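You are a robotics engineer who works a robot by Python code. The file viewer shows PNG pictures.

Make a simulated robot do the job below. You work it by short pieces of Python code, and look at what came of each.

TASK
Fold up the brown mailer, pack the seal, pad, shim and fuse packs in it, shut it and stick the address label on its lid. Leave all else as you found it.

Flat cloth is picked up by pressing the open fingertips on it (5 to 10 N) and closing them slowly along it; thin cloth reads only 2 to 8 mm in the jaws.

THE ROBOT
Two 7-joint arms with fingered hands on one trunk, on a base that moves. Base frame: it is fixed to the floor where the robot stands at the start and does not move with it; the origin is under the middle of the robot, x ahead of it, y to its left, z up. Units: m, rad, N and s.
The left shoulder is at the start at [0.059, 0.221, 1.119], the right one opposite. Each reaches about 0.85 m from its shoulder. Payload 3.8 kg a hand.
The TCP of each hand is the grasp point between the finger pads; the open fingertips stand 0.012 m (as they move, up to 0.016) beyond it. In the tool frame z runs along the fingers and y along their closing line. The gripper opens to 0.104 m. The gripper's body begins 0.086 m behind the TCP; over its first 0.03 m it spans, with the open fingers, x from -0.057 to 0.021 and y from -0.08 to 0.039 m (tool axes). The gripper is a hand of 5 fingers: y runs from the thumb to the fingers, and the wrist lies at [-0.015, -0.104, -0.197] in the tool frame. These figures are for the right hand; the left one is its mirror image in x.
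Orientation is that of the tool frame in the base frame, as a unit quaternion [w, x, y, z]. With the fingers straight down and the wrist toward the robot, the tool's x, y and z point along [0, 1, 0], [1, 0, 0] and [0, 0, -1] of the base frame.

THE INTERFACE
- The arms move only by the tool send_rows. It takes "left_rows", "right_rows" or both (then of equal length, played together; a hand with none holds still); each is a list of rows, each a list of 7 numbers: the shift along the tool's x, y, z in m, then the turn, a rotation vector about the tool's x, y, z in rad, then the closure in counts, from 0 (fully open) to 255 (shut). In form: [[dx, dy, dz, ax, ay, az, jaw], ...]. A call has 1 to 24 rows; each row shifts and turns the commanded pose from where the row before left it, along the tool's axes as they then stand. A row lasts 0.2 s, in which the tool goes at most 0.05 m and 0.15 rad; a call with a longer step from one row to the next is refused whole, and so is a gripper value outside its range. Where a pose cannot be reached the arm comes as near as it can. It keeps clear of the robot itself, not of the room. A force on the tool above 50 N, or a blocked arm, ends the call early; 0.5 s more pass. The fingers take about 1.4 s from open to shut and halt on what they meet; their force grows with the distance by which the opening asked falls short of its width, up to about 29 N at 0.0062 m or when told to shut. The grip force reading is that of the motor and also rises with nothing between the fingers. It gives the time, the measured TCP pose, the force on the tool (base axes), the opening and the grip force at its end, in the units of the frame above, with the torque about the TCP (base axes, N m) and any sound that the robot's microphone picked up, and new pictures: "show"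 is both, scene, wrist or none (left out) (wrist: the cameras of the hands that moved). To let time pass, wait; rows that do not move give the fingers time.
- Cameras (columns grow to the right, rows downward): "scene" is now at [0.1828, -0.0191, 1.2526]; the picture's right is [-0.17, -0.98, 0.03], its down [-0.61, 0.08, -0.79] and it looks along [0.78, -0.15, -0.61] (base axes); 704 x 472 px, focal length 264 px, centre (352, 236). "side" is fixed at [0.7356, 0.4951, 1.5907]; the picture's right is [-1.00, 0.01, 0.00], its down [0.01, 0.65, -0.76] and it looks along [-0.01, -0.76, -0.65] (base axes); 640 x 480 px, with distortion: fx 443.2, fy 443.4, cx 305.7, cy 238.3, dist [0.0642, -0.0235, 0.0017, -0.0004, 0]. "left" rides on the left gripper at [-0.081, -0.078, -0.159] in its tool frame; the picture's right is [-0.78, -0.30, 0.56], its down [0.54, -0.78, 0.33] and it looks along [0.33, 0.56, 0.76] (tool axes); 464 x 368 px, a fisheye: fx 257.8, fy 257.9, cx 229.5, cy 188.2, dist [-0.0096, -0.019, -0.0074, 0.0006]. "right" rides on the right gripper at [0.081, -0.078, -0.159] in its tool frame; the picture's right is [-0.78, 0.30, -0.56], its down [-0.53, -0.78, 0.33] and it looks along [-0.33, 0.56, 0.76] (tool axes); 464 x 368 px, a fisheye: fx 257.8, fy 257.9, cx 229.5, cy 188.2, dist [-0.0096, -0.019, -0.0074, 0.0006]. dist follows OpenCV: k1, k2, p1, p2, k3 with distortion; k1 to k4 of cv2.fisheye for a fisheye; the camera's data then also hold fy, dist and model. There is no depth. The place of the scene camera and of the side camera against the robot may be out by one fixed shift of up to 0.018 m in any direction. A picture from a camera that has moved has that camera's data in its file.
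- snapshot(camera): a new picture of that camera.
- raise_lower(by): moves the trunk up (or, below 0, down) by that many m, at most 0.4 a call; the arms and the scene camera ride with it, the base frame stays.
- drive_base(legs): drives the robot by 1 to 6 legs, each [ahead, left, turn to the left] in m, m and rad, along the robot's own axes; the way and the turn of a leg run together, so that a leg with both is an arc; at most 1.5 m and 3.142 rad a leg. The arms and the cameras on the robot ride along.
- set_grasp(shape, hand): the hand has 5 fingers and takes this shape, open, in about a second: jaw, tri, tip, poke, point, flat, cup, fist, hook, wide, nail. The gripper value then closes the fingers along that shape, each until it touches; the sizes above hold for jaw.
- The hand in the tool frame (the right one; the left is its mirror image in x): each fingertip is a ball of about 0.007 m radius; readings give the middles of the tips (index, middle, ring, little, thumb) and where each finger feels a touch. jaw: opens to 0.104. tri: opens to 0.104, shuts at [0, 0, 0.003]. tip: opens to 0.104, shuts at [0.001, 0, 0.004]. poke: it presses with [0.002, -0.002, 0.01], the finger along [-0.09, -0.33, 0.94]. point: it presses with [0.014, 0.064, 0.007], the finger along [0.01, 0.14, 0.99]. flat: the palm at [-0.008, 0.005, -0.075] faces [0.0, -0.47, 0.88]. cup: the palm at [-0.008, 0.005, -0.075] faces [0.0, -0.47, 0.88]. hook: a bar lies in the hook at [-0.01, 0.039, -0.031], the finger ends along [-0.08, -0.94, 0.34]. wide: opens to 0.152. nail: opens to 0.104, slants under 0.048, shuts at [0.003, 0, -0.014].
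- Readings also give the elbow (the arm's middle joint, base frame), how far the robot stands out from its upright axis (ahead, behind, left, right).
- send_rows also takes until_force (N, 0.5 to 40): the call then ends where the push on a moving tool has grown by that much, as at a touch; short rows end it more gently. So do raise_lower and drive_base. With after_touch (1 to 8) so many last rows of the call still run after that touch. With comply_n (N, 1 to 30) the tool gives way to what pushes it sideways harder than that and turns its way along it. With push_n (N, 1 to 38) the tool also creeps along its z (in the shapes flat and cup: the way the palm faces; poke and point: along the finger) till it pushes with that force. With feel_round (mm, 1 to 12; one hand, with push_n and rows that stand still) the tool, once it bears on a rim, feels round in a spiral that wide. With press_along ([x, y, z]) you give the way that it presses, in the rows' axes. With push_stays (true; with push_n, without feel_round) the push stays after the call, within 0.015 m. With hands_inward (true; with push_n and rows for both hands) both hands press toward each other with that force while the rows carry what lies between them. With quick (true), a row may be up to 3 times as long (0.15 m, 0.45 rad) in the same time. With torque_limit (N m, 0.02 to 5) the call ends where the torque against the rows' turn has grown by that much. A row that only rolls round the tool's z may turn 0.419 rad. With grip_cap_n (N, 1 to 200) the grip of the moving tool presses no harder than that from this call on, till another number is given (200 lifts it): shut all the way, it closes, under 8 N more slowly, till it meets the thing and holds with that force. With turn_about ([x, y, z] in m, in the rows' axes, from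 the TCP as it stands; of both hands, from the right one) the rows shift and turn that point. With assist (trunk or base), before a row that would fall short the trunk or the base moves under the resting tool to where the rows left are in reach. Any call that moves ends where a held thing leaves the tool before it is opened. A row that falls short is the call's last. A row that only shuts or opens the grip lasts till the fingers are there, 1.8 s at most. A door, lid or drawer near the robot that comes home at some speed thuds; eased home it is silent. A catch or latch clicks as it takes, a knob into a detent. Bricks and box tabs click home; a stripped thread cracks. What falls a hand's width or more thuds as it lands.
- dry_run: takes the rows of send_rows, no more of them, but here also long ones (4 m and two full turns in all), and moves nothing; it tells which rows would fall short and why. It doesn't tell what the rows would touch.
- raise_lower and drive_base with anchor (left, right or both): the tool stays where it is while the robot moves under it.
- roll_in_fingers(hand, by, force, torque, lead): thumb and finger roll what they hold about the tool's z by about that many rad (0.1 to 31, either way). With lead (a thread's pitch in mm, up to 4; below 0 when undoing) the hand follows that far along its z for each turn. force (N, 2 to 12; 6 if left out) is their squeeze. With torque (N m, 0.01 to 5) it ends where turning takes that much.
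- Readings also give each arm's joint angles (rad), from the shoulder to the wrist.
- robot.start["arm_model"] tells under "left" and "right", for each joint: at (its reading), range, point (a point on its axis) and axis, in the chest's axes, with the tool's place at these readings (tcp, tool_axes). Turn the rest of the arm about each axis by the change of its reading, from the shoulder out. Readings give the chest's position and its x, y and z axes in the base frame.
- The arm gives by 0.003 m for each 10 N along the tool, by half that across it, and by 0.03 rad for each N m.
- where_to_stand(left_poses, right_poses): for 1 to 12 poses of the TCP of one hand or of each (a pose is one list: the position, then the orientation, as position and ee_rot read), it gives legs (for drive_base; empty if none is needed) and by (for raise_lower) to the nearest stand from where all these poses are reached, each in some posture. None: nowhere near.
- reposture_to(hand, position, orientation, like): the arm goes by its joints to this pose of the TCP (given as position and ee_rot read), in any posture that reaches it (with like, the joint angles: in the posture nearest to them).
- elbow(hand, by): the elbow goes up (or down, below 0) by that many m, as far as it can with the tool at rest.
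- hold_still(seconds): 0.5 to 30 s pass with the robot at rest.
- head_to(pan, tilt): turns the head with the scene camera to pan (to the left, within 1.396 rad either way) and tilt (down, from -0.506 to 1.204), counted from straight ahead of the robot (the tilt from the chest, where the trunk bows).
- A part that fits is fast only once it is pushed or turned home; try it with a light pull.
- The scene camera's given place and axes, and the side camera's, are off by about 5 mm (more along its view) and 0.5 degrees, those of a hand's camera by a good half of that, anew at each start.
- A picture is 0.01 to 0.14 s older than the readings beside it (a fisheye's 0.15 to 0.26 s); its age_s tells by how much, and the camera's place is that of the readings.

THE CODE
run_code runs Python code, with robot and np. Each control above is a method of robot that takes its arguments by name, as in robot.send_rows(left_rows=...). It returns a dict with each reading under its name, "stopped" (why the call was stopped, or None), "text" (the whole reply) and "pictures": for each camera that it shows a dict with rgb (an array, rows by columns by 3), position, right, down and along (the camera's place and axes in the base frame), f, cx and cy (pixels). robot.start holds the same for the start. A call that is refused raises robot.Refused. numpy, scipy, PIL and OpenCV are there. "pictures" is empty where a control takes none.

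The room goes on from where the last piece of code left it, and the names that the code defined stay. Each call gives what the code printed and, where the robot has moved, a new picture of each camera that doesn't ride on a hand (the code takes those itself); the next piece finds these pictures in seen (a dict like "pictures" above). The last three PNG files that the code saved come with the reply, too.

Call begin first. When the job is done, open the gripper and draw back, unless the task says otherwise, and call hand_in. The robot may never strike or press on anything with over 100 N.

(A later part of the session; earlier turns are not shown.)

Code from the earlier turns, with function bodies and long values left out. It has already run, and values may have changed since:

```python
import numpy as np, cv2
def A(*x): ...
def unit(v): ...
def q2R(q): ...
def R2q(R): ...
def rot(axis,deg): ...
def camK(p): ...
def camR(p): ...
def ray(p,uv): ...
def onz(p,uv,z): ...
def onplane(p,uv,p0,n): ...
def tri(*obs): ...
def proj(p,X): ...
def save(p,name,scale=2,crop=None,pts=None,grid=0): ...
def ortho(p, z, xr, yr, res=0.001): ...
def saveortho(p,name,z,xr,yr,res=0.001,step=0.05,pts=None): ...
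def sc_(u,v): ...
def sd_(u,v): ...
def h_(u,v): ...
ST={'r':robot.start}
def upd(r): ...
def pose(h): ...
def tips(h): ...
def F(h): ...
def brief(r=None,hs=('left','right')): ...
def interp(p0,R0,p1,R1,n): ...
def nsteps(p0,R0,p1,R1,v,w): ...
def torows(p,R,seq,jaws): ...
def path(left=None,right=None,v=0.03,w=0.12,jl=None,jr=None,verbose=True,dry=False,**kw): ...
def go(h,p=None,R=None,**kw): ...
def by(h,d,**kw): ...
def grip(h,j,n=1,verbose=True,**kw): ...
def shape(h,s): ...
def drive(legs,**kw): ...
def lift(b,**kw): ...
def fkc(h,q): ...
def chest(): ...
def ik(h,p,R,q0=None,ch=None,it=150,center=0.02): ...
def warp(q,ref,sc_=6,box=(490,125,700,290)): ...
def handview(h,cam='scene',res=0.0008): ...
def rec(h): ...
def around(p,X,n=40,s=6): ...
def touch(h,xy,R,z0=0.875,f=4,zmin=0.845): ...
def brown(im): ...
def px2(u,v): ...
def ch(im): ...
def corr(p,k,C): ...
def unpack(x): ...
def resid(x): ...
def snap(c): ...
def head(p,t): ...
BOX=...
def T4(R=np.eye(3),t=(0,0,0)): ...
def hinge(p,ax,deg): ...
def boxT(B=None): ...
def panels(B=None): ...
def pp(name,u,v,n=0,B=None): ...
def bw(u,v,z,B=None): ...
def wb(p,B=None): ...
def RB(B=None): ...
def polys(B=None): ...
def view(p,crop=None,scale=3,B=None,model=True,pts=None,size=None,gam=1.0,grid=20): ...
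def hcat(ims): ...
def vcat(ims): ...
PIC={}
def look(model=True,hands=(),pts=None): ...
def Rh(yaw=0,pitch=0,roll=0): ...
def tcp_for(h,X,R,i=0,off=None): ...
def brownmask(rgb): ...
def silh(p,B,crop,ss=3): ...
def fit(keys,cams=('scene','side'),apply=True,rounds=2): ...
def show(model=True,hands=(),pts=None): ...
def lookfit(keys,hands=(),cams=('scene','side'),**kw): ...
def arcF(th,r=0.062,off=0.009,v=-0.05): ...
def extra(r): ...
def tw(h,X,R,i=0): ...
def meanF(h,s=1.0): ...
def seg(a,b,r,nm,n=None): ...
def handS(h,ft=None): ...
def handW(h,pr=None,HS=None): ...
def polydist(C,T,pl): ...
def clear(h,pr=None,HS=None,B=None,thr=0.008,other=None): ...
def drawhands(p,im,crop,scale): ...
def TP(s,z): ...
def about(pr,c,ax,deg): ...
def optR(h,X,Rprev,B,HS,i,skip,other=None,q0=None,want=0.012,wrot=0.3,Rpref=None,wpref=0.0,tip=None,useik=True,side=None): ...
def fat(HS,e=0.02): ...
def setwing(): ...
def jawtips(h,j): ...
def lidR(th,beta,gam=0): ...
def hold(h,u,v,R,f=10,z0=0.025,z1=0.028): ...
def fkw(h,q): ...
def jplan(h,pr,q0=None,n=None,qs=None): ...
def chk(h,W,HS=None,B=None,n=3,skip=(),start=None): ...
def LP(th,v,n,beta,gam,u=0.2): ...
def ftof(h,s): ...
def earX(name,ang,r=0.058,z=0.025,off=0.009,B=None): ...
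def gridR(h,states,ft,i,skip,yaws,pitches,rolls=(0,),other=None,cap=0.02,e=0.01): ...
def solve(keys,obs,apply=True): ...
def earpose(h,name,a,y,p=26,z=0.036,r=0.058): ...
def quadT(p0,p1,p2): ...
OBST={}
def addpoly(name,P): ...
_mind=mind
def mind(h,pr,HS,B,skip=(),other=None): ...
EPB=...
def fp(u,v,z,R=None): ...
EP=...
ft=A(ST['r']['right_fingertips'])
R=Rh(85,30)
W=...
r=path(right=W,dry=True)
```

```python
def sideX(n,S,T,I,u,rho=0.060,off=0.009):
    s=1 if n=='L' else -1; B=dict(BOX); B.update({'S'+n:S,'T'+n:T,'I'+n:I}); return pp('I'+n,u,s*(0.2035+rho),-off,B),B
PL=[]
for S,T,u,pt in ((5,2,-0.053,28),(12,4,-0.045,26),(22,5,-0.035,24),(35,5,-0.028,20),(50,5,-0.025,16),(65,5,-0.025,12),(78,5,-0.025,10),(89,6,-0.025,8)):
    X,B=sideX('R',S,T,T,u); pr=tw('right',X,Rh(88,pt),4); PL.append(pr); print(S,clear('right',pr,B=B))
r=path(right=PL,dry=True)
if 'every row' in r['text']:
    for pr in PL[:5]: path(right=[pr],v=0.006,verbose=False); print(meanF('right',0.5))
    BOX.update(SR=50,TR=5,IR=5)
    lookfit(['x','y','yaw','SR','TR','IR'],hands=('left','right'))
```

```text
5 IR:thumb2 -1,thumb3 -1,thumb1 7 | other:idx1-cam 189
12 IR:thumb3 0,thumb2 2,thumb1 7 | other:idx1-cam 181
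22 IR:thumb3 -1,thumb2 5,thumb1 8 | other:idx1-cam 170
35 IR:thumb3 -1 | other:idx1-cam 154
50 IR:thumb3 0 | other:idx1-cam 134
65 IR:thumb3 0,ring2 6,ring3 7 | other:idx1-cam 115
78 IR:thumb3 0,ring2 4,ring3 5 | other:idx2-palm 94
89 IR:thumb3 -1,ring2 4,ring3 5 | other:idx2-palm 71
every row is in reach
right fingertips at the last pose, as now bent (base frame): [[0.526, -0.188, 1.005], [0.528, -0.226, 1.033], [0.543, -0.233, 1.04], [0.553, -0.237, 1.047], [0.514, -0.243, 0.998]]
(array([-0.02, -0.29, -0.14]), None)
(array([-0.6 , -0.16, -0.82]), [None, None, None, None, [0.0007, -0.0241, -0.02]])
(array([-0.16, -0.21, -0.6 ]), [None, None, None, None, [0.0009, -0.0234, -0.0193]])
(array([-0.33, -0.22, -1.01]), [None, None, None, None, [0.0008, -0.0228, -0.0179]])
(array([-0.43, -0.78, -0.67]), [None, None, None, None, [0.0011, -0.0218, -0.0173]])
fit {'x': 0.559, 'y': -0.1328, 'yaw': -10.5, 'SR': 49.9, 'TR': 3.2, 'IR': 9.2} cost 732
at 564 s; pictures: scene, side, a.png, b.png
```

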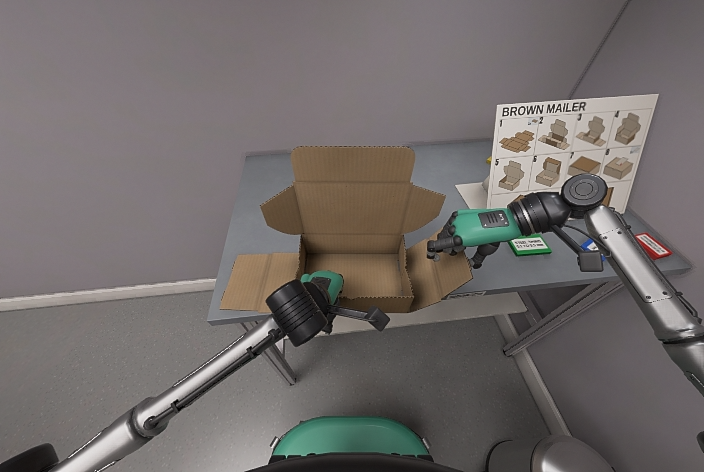

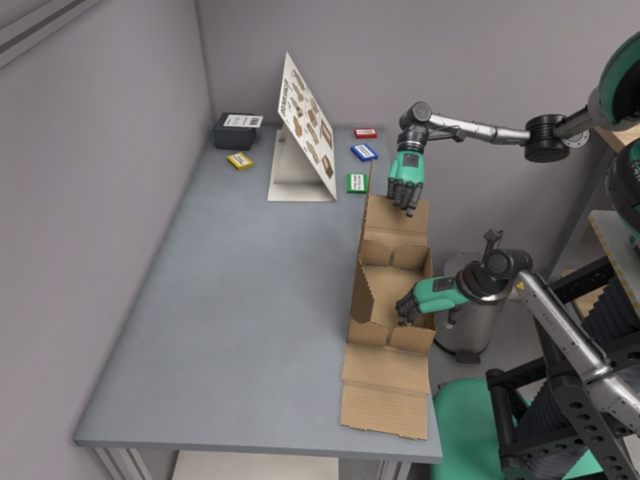

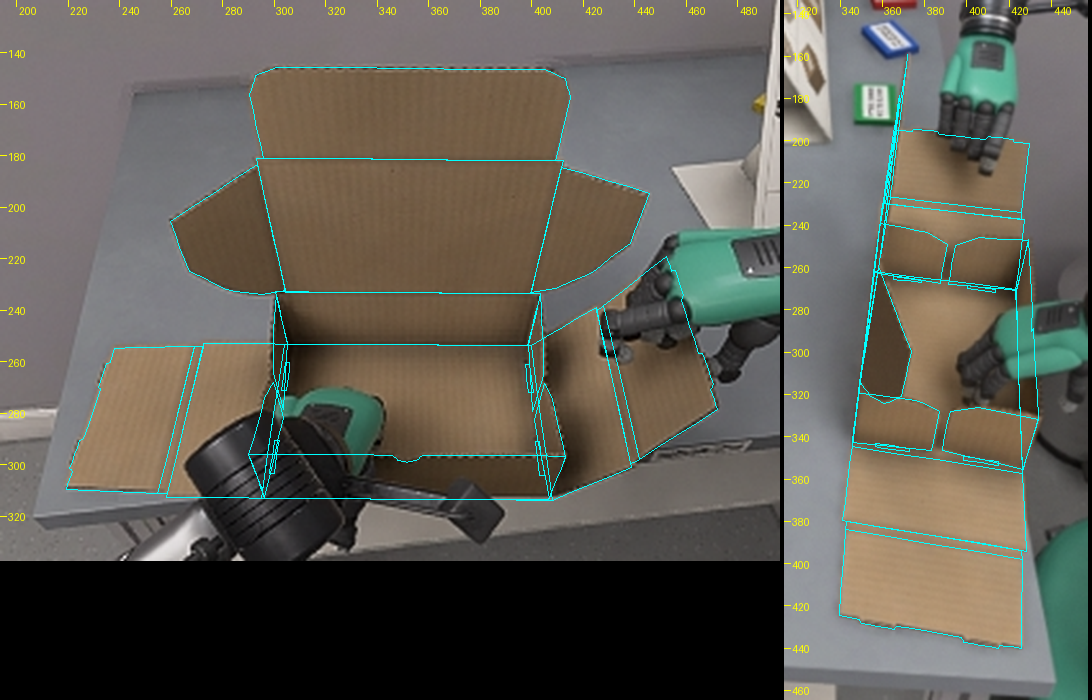

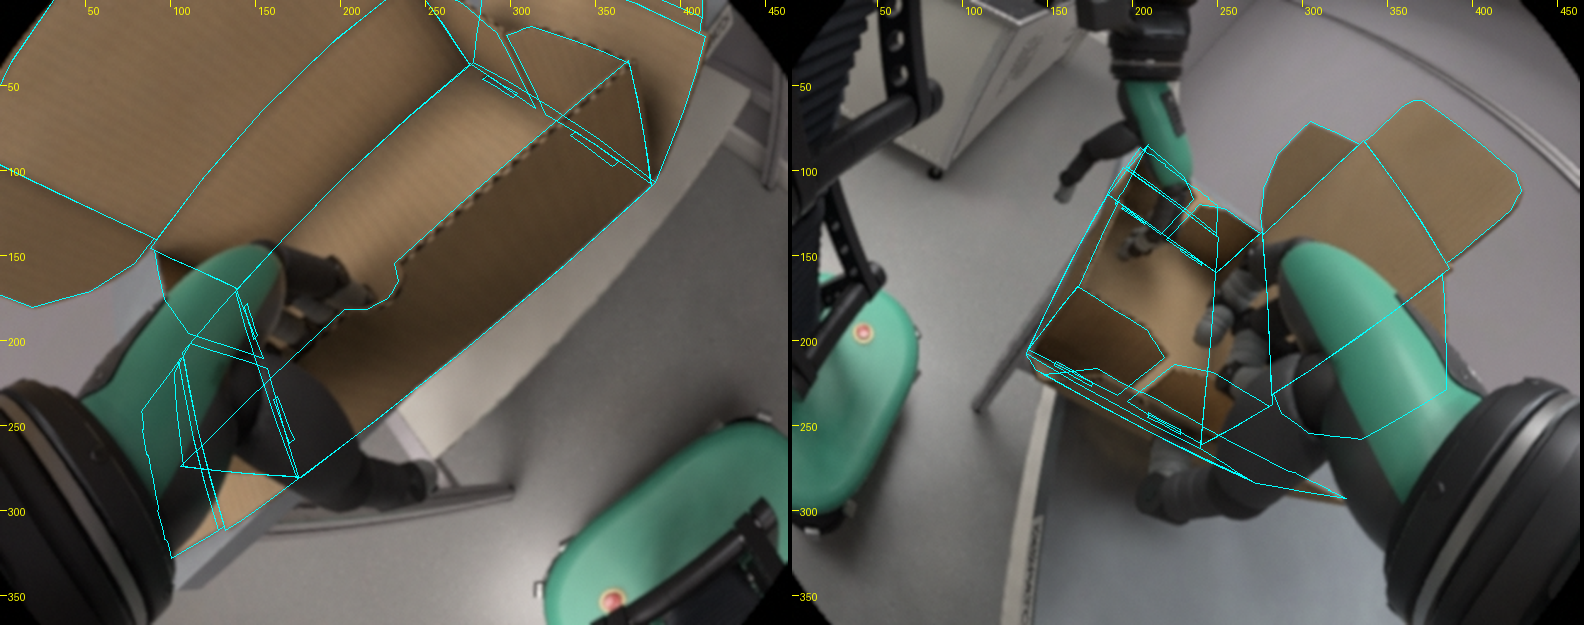

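```python
BOX.update(TR=6,IR=6)
for S in (57,63,69,75,81):
    X,B=sideX('R',S,6,6,-0.025); path(right=[tw('right',X,Rh(88,16-(S-50)*0.2),4)],v=0.005,verbose=False); f,t=meanF('right',0.5); print(S,f@RB(),t)
    if np.linalg.norm(f)>3: break
BOX.update(SR=S)
lookfit(['x','y','yaw','SR','IR','B'],hands=('left','right'))
save(hcat([view(PIC['side'],(335,150,455,290),5,model=False),view(PIC['scene'],(380,170,480,320),4.6,model=False)]),'c.png',1)
```

```text
57 [ 0.2762 -1.2709 -0.22  ] [None, None, None, None, [0.0025, -0.0234, -0.0166]]
63 [-0.7423 -1.8665 -0.15  ] [None, None, None, None, [0.0019, -0.0225, -0.0145]]
69 [  0.9527 -12.1092   0.88  ] [None, None, None, None, [0.0023, -0.025, -0.0153]]
fit {'x': 0.5603, 'y': -0.1264, 'yaw': -10.4, 'SR': 66.1, 'IR': -2.3, 'B': 90.1} cost 1035
at 569 s; pictures: scene, side, a.png, b.png, c.png
```

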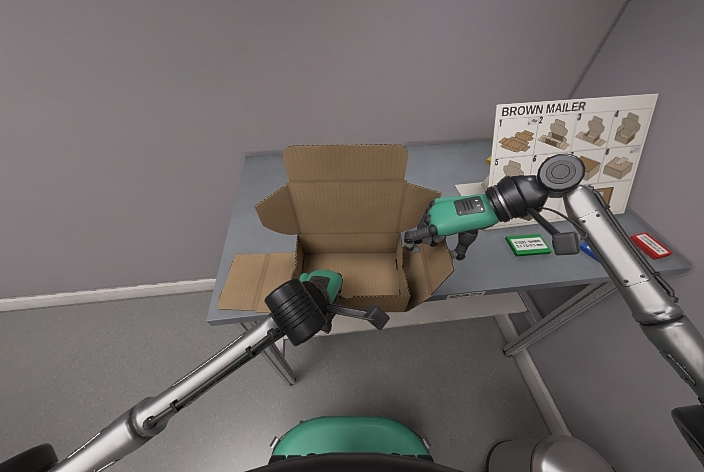

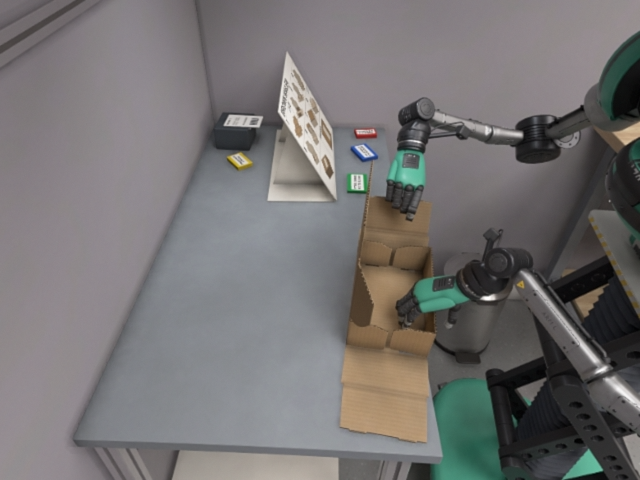

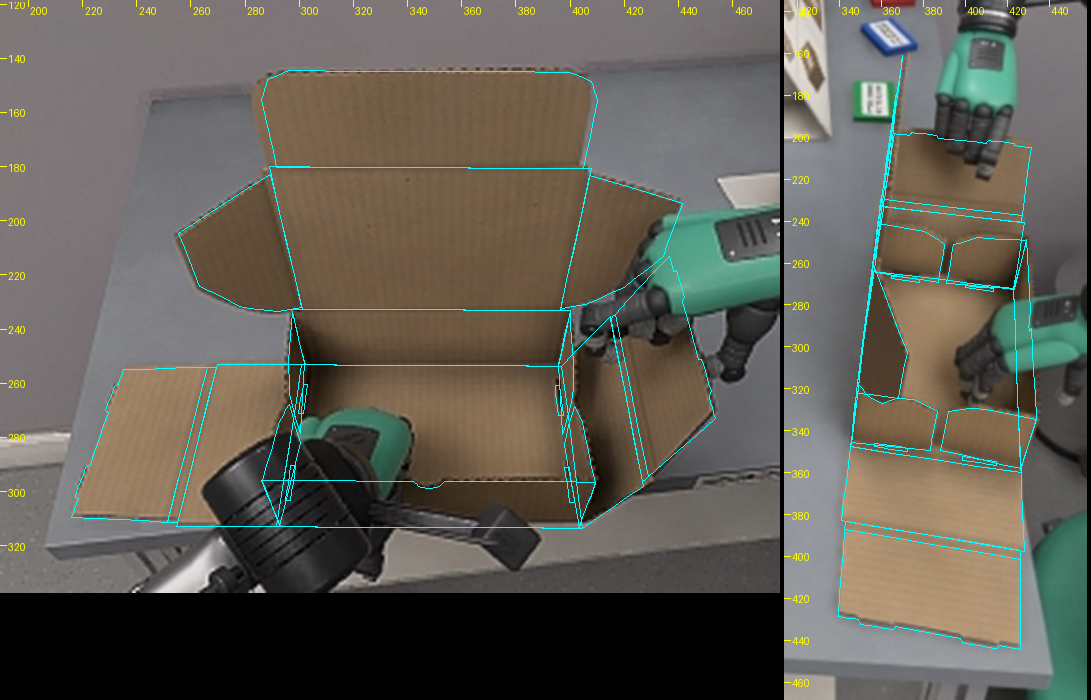

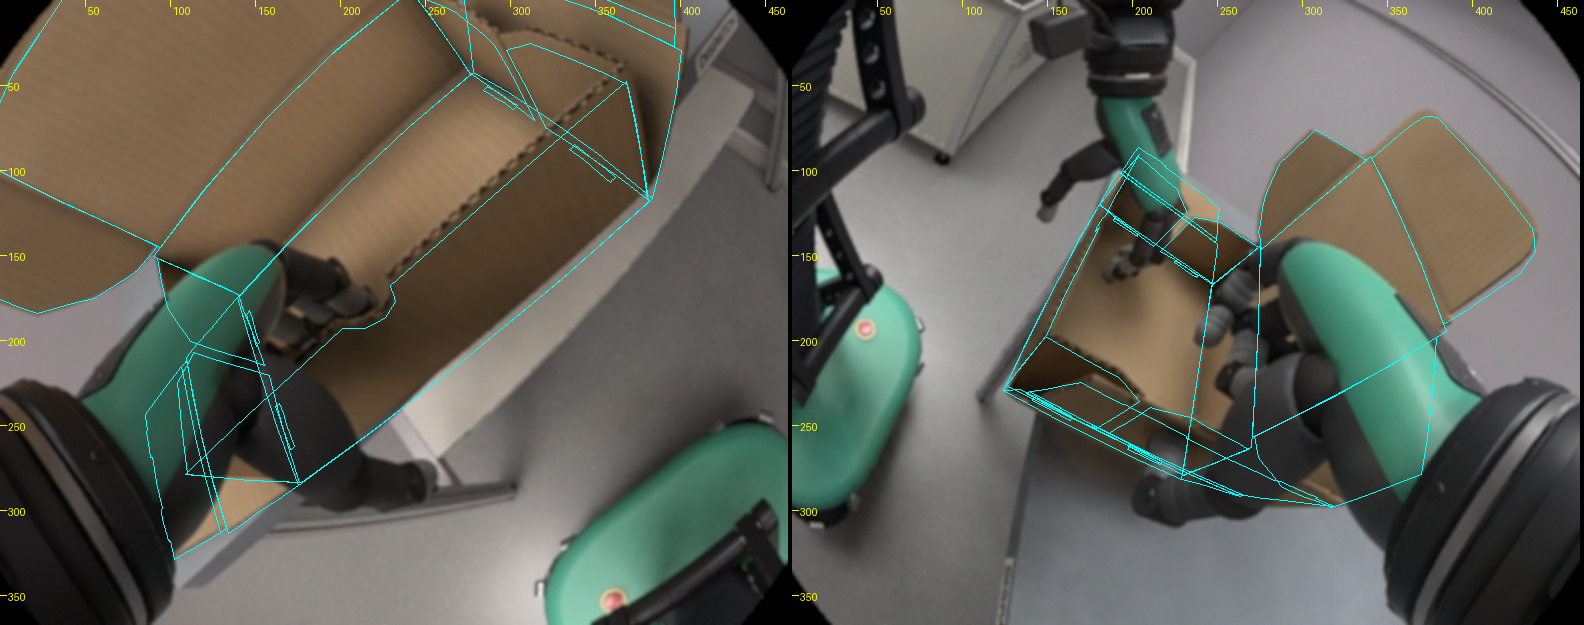

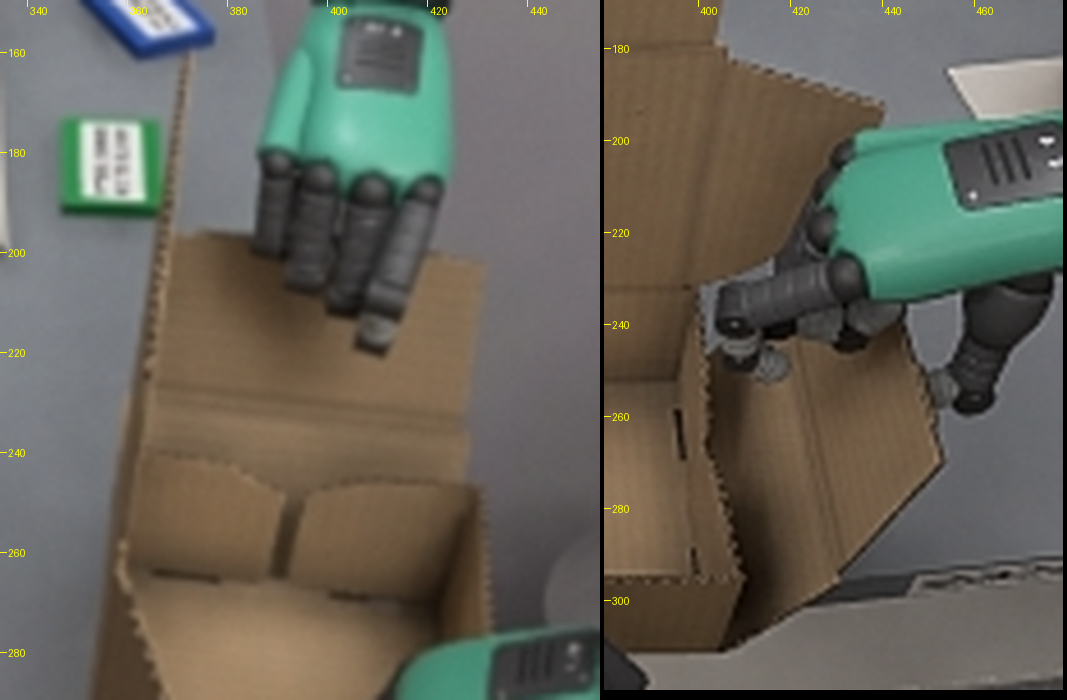

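```python
BOX.update(y=-0.129)
X,B=sideX('R',55,6,6,-0.025); path(right=[tw('right',X,Rh(88,15),4)],v=0.005); 
BOX.update(SR=55,TR=6,IR=6)
lookfit(['x','y','yaw','SR','IR','B','LID'])
for u in (0.0,0.01,0.02,0.03):
    X,B=sideX('R',56,6,6,u); print(u,clear('right',tw('right',X,Rh(88,10),4),B=B,thr=0.02))
```

```text
>> left_still pressing with: 15
  >> left_touch: [[-0.0103, 0.0417, 0.0122], [0.0106, 0.039, 0.0123], -, -, -]
  >> right_touch: [-, -, -, -, [0.0007, -0.0226, -0.016]]
R [ 0.5099 -0.2825  0.9678] err [0.0007 0.0064 0.0001] ang 0.4 F [-0.4, 0.2, -0.3] gap 0.0425 gf 0.0
fit {'x': 0.5604, 'y': -0.1264, 'yaw': -10.4, 'SR': 59.7, 'IR': -0.5, 'B': 90.6, 'LID': 1.5} cost 774
0.0 WR:palm 6,lit1 13 | IR:thumb3 -1,ring2 8,ring3 9 | other:idx2-palm 133
0.01 WR:palm -4,lit1 3,lit2 10 | IR:thumb3 0,ring2 8,ring3 9 | other:idx1-palm 136
0.02 WR:palm -14,lit1 -7,lit2 0 | IR:thumb3 -1,ring2 8,ring3 9 | other:idx1-palm 139
0.03 WR:palm -13,lit1 -11,lit2 -10 | IR:thumb3 0,ring2 8,ring3 9 | other:idx1-palm 144
at 571 s; pictures: scene, side, a.png
```

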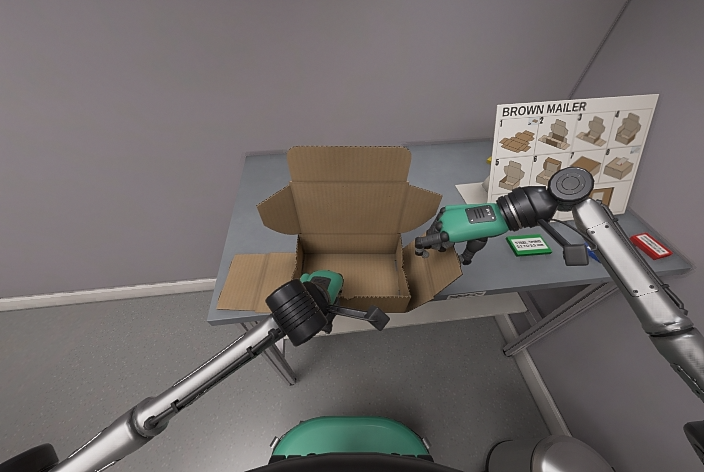

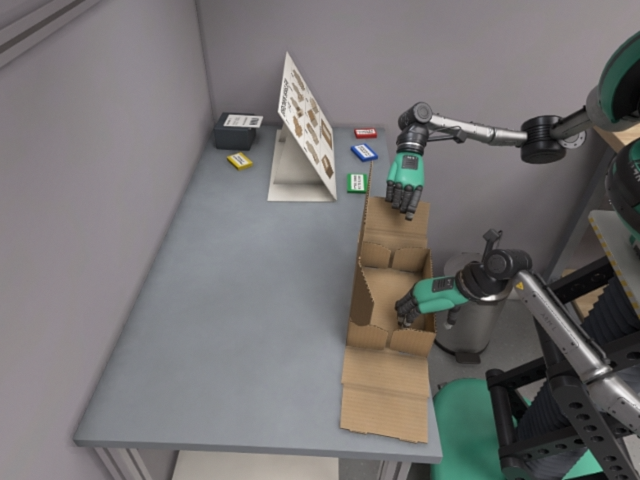

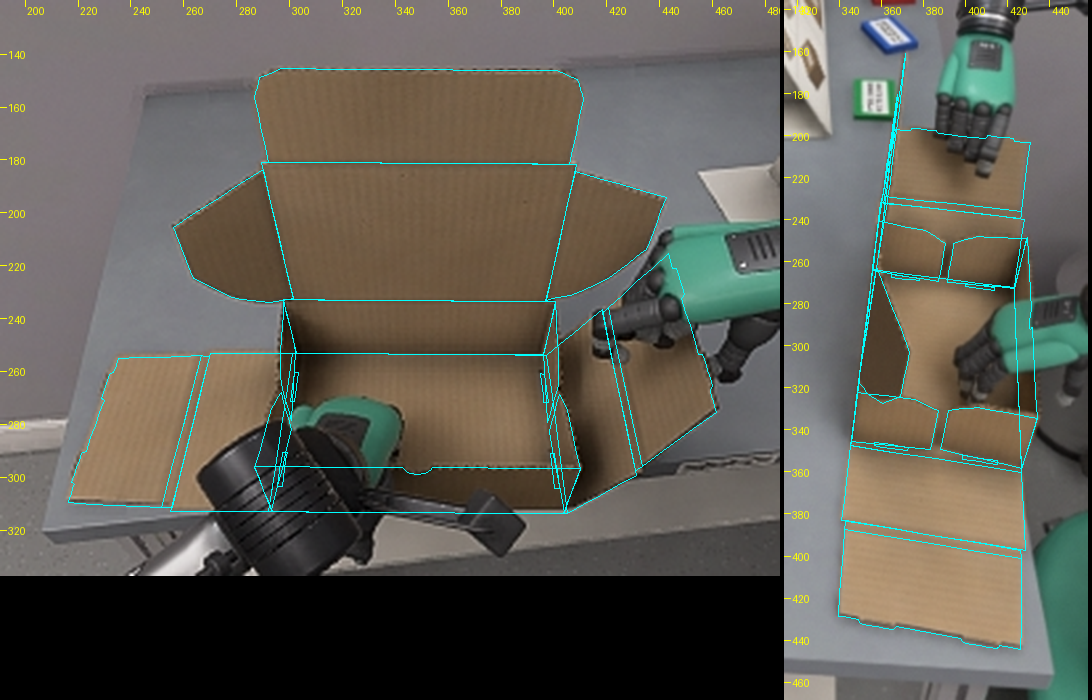

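```python
X,B=sideX('R',55,4,4,0.024); path(right=[tw('right',X,Rh(88,10),4)],v=0.005); print(meanF('right',0.5))
BOX['B']=87
lookfit(['x','y','yaw','SR','IR','B','LID'])
save(hcat([view(PIC['side'],(335,150,455,290),5,model=False),view(PIC['scene'],(380,170,480,320),4.6,model=False)]),'c.png',1)
```

```text
>> left_still pressing with: 15
  >> left_touch: [[-0.0105, 0.0412, 0.0127], [0.0103, 0.0387, 0.0114], -, -, -]
  >> right_touch: [-, -, -, -, [0.0002, -0.0229, -0.0176]]
R [ 0.5549 -0.3005  0.961 ] err [-0.     -0.0009 -0.0011] ang 0.5 F [-0.8, -0.4, 0.1] gap 0.0432 gf 0.0
(array([-0.29,  0.04, -0.27]), [None, None, None, None, [0.0011, -0.0221, -0.0174]])
fit {'x': 0.5605, 'y': -0.1269, 'yaw': -10.3, 'SR': 55.1, 'IR': -0.3, 'B': 87.2, 'LID': 0.8} cost 753
at 574 s; pictures: scene, side, a.png, c.png
```

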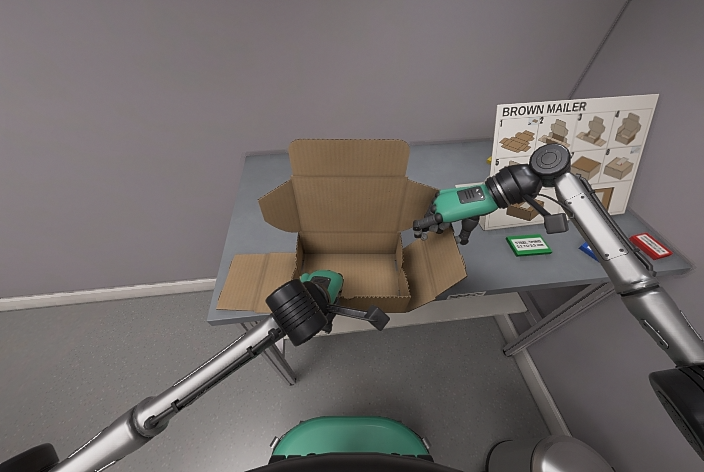

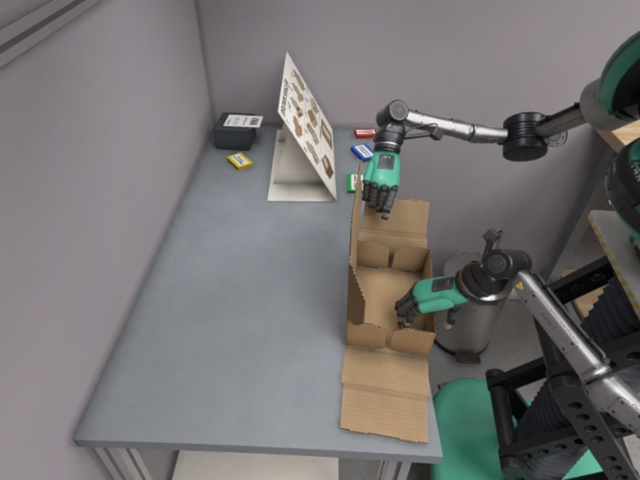

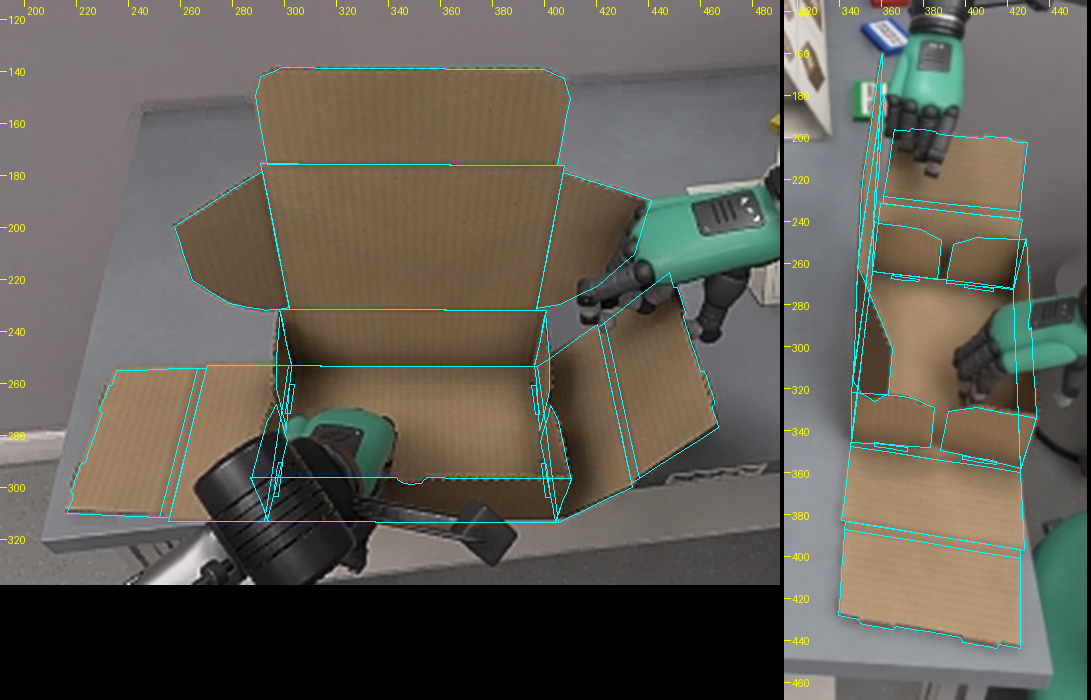

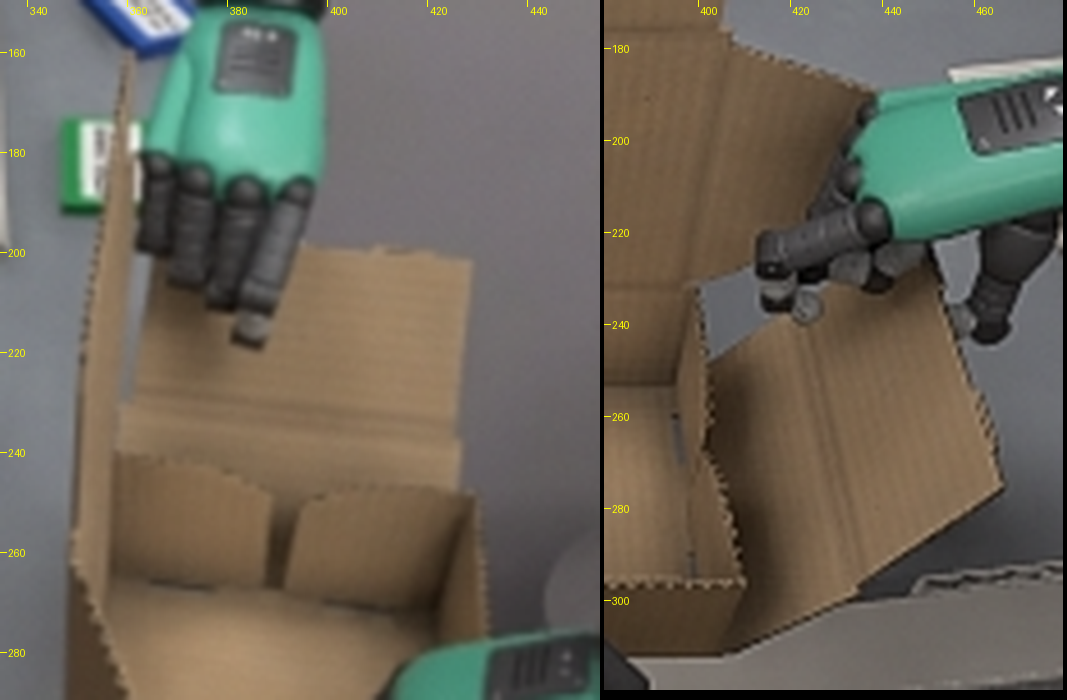

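```python
ok=True
for S,T,u,pt in ((62,5,0.02,10),(70,5,0.018,10),(78,5,0.01,9),(85,6,-0.005,8),(89,8,-0.015,6),(89,16,-0.015,4)):
    X,B=sideX('R',S,T,T,u); r=path(right=[tw('right',X,Rh(88,pt),4)],v=0.005,verbose=False,until_force=4); f,t=meanF('right',0.5); print(S,T,f@RB(),t,r['stopped'])
    if np.linalg.norm(f)>4 or r['stopped']: break
BOX.update(SR=S,TR=T,IR=T)
lookfit(['x','y','yaw','B','LID'],hands=('left','right'))
save(hcat([view(PIC['side'],(335,150,455,290),5,model=False),view(PIC['scene'],(360,170,460,320),4.6,model=False)]),'c.png',1)
```

```text
62 5 [ 0.2271 -0.6905  0.1   ] [None, None, None, None, [0.0015, -0.0219, -0.0158]] None
70 5 [ 0.3452 -0.6691 -0.57  ] [None, None, None, None, [0.0025, -0.0225, -0.0151]] None
78 5 [ 0.2862 -0.6798 -0.31  ] [None, None, None, None, [0.0032, -0.0214, -0.0137]] None
85 6 [ 0.0134 -0.4651  0.09  ] [None, None, None, None, [0.0005, -0.0226, -0.0132]] None
89 8 [ 0.1127 -0.508   0.14  ] [None, None, None, None, [-0.0006, -0.0237, -0.0076]] None
89 16 [-0.7246 -1.27    1.34  ] [None, None, None, None, [-0.0008, -0.0245, -0.0079]] None
fit {'x': 0.5602, 'y': -0.1266, 'yaw': -10.4, 'B': 87.0, 'LID': 1.0} cost 775
at 586 s; pictures: scene, side, a.png, b.png, c.png
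```

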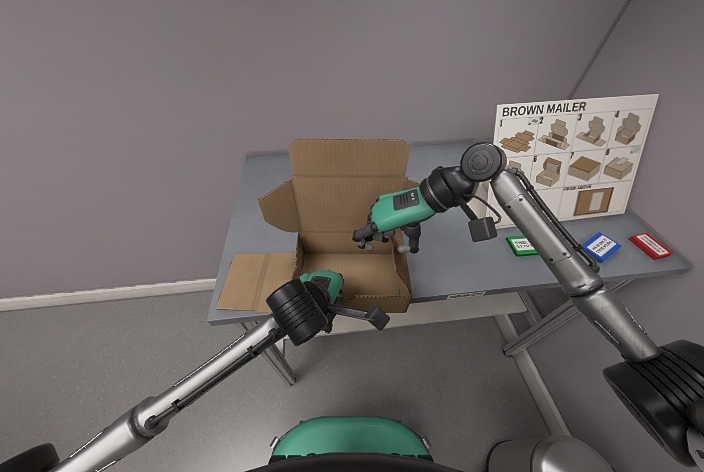

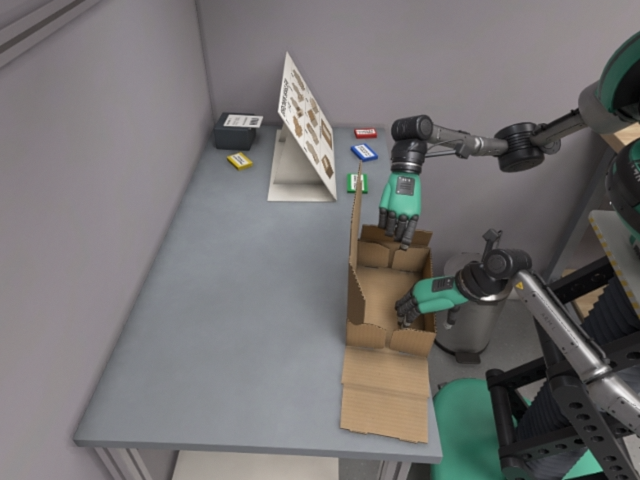

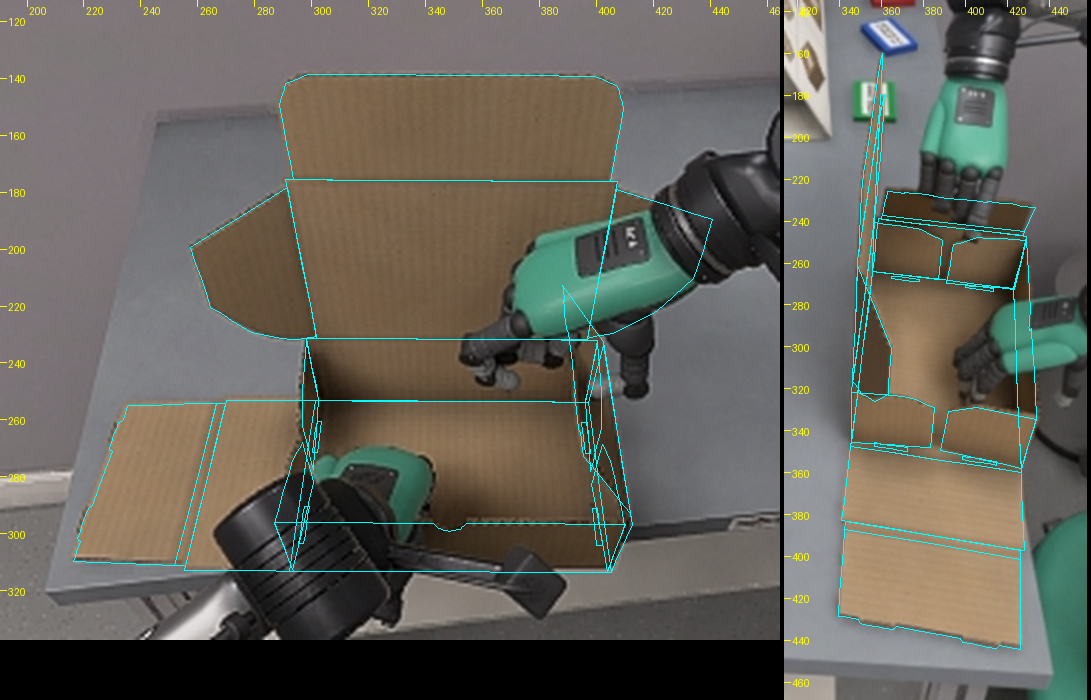

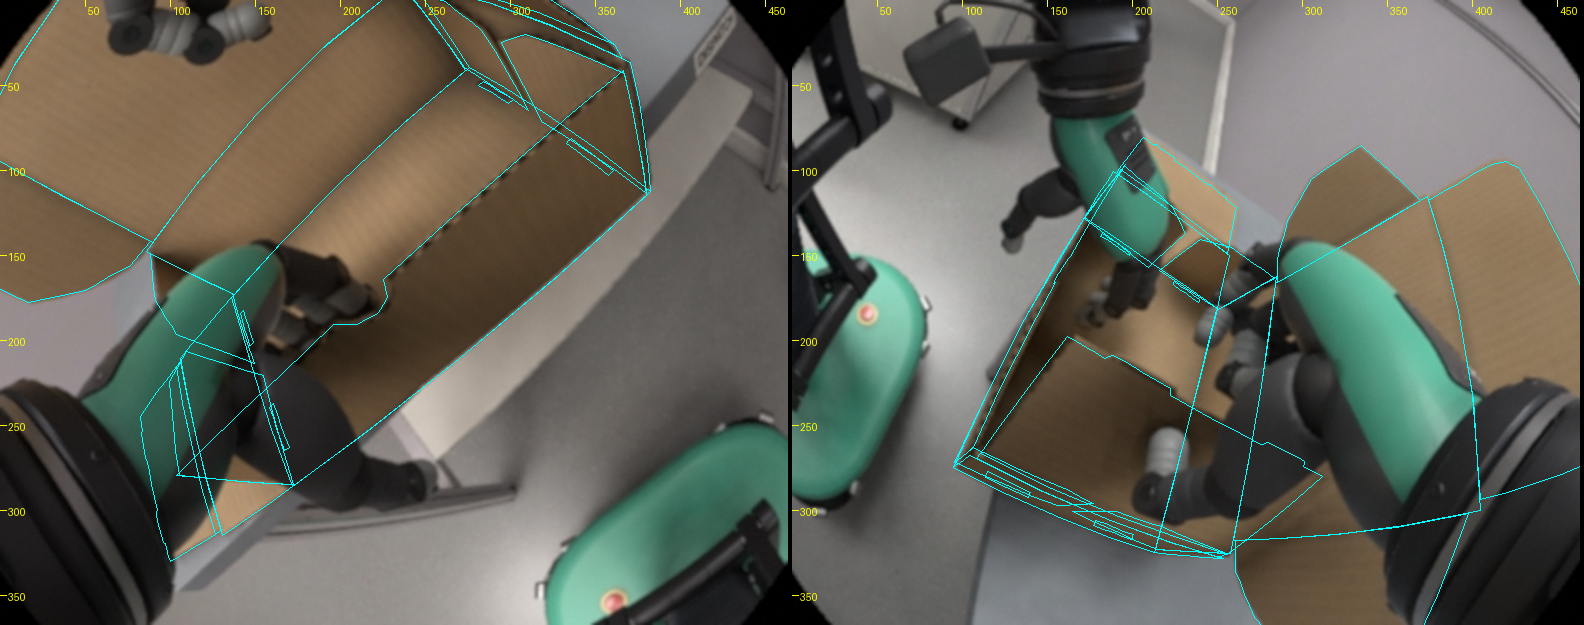

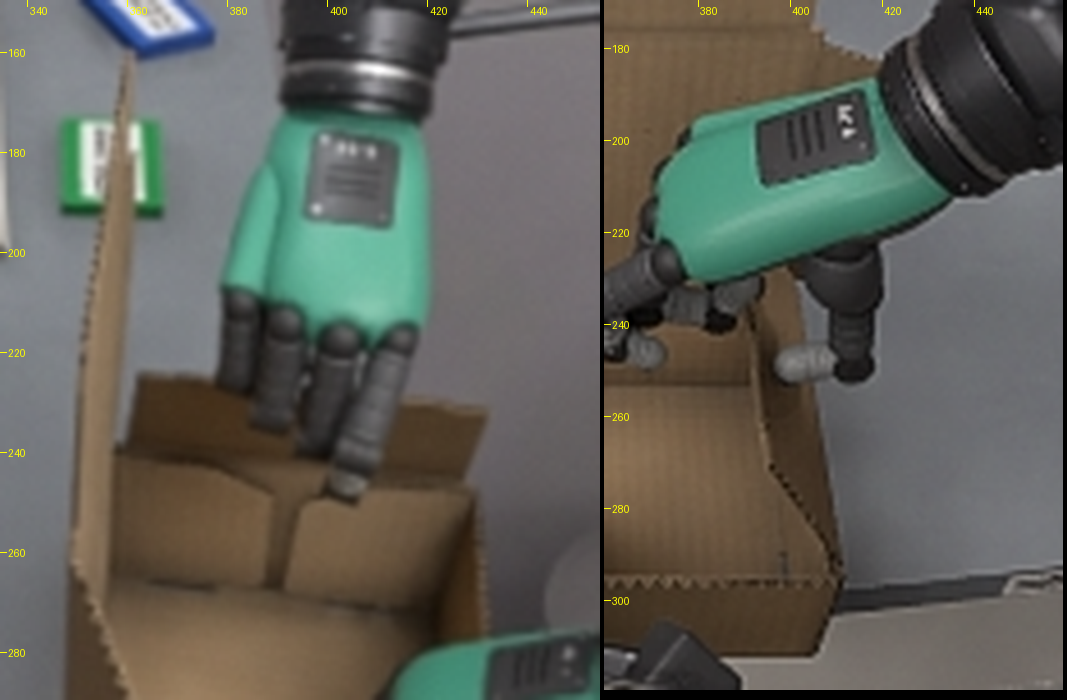

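```python
PL=[]
for T,rho,pt in ((24,0.058,2),(32,0.055,0),(40,0.052,-2),(47,0.05,-4),(53,0.05,-6)):
    X,B=sideX('R',89.5,T,T,-0.012,rho); pr=tw('right',X,Rh(88,pt),4); PL.append(pr); print(T,clear('right',pr,B=B))
r=path(right=PL,dry=True)
if 'every row' in r['text']:
  for pr,T in zip(PL,(24,32,40,47,53)):
    r=path(right=[pr],v=0.005,verbose=False,until_force=6); f,t=meanF('right',0.5); print(T,f@RB(),t,r['stopped'])
    if np.linalg.norm(f)>7 or r['stopped']: break
BOX.update(TR=T,IR=T)
lookfit(['x','y','yaw','B','LID'],hands=('left','right'))
save(hcat([view(PIC['side'],(335,170,455,310),5,model=False),view(PIC['scene'],(340,190,440,330),4.6,model=False)]),'c.png',1)
```

```text
24 IR:thumb3 -1,mid2 5,mid3 6 | other:idx2-palm 34
32 IR:thumb3 0,mid2 6,mid3 7 | other:idx2-palm 20
40 IR:thumb3 -1,thumb2 7 | other:idx2-palm 13
47 IR:thumb3 -1,thumb2 3 | other:idx2-idx1 8
53 IR:thumb2 -1,thumb3 -1 | other:idx2-idx1 2
every row is in reach
right fingertips at the last pose, as now bent (base frame): [[0.552, -0.13, 0.923], [0.555, -0.16, 0.959], [0.571, -0.166, 0.967], [0.581, -0.168, 0.974], [0.538, -0.186, 0.93]]
24 [-0.8888 -1.7492  1.36  ] [None, None, None, None, [-0.0032, -0.024, -0.0068]] None
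32 [ 0.7767 -0.742   2.03  ] [None, None, None, None, [-0.0024, -0.0242, -0.0068]] None
40 [ 0.7586 -0.6436  1.82  ] [None, None, None, None, [-0.0021, -0.0239, -0.0064]] None
47 [0.6009 0.6593 1.57  ] [None, None, None, None, [-0.0024, -0.0235, -0.0071]] None
53 [-0.2218 -0.0102  1.22  ] [None, None, None, None, [-0.0028, -0.0317, -0.0074]] None
fit {'x': 0.5602, 'y': -0.1266, 'yaw': -10.4, 'B': 87.0, 'LID': 1.0} cost 795
at 594 s; pictures: scene, side, a.png, b.png, c.png
```

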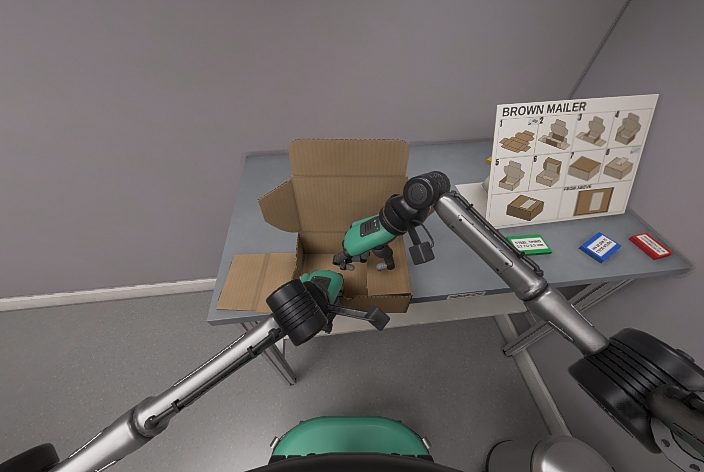

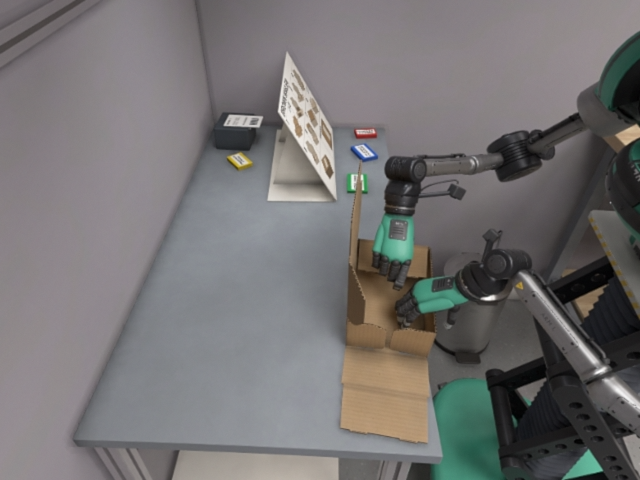

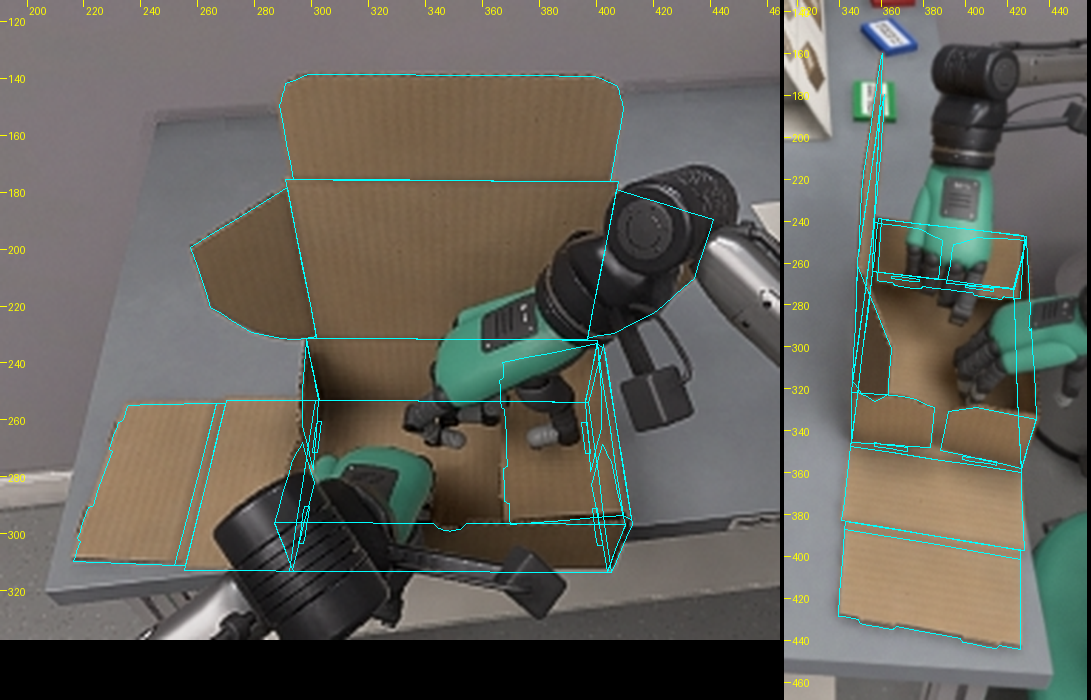

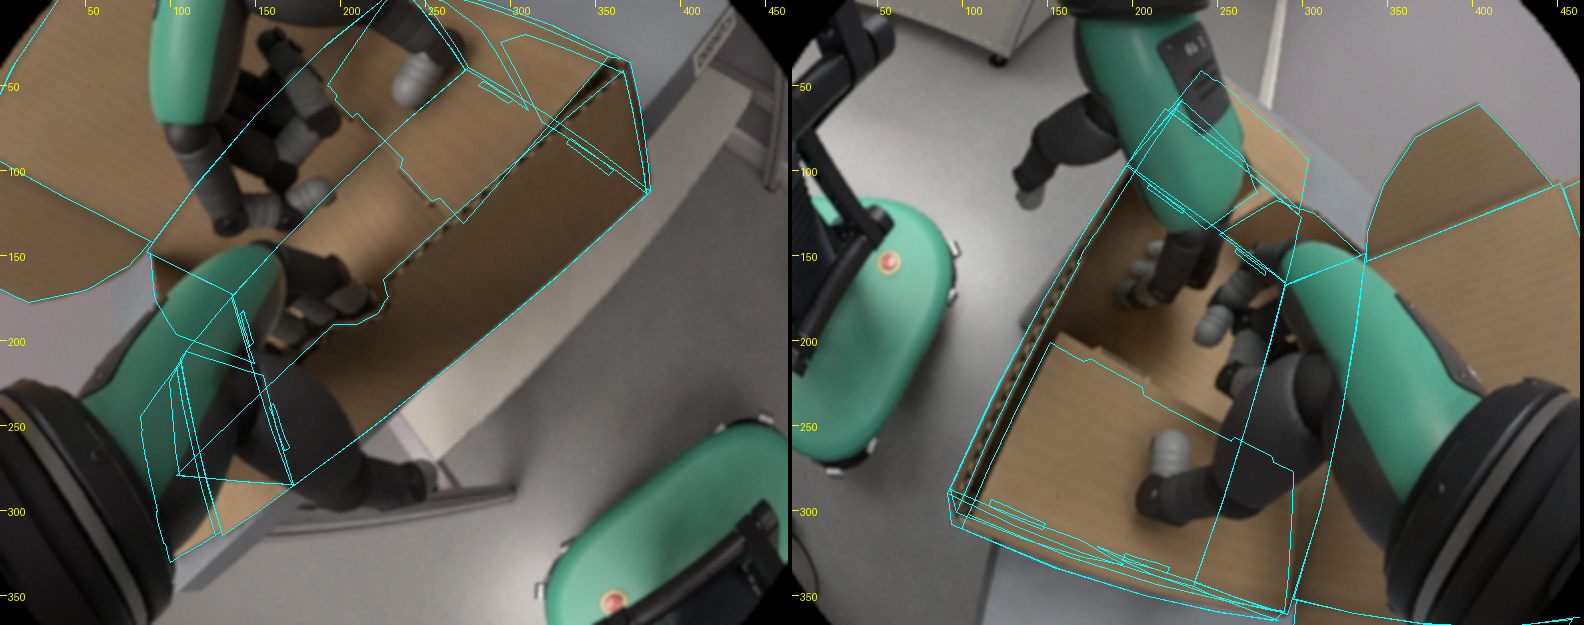

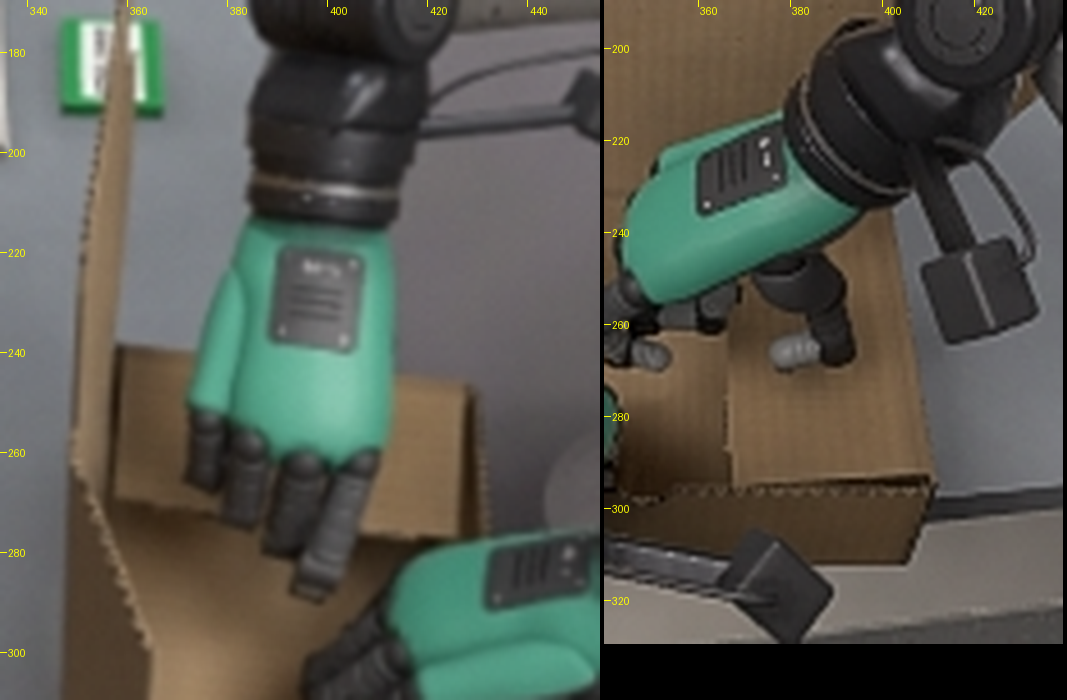

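```python
path(right=[PL[3],PL[2],PL[1]],v=0.006,verbose=False); print(meanF('right',0.5))
X=bw(-0.012,-0.10,0.165); path(right=[tw('right',X,Rh(88,2),4)],v=0.006,verbose=False); print(meanF('right',0.5))
path(right=[tw('right',bw(-0.02,-0.22,0.18),Rh(88,25),4)],v=0.02)
BOX.update(SR=65,TR=35,IR=35)
lookfit(['SR','TR','IR','B'],hands=('left','right'))
save(hcat([view(PIC['side'],(335,170,455,310),5,model=False),view(PIC['scene'],(340,190,440,330),4.6,model=False)]),'c.png',1)
```

```text
(array([-0.03,  0.06,  0.49]), [None, None, None, None, [-0.0018, -0.024, -0.0072]])
(array([0.09, 0.18, 0.37]), None)
  >> left_still pressing with: 15
  >> left_touch: [[-0.0099, 0.0415, 0.0124], [0.0098, 0.039, 0.0117], -, -, -]
R [ 0.5083 -0.3072  1.03  ] err [-0.0009 -0.0002 -0.0004] ang 0.6 F [-0.9, 0.6, -0.3] gap 0.0424 gf 0.0
fit {'SR': 69.3, 'TR': 30.1, 'IR': 30.8, 'B': 87.0} cost 680
at 602 s; pictures: scene, side, a.png, b.png, c.png
```

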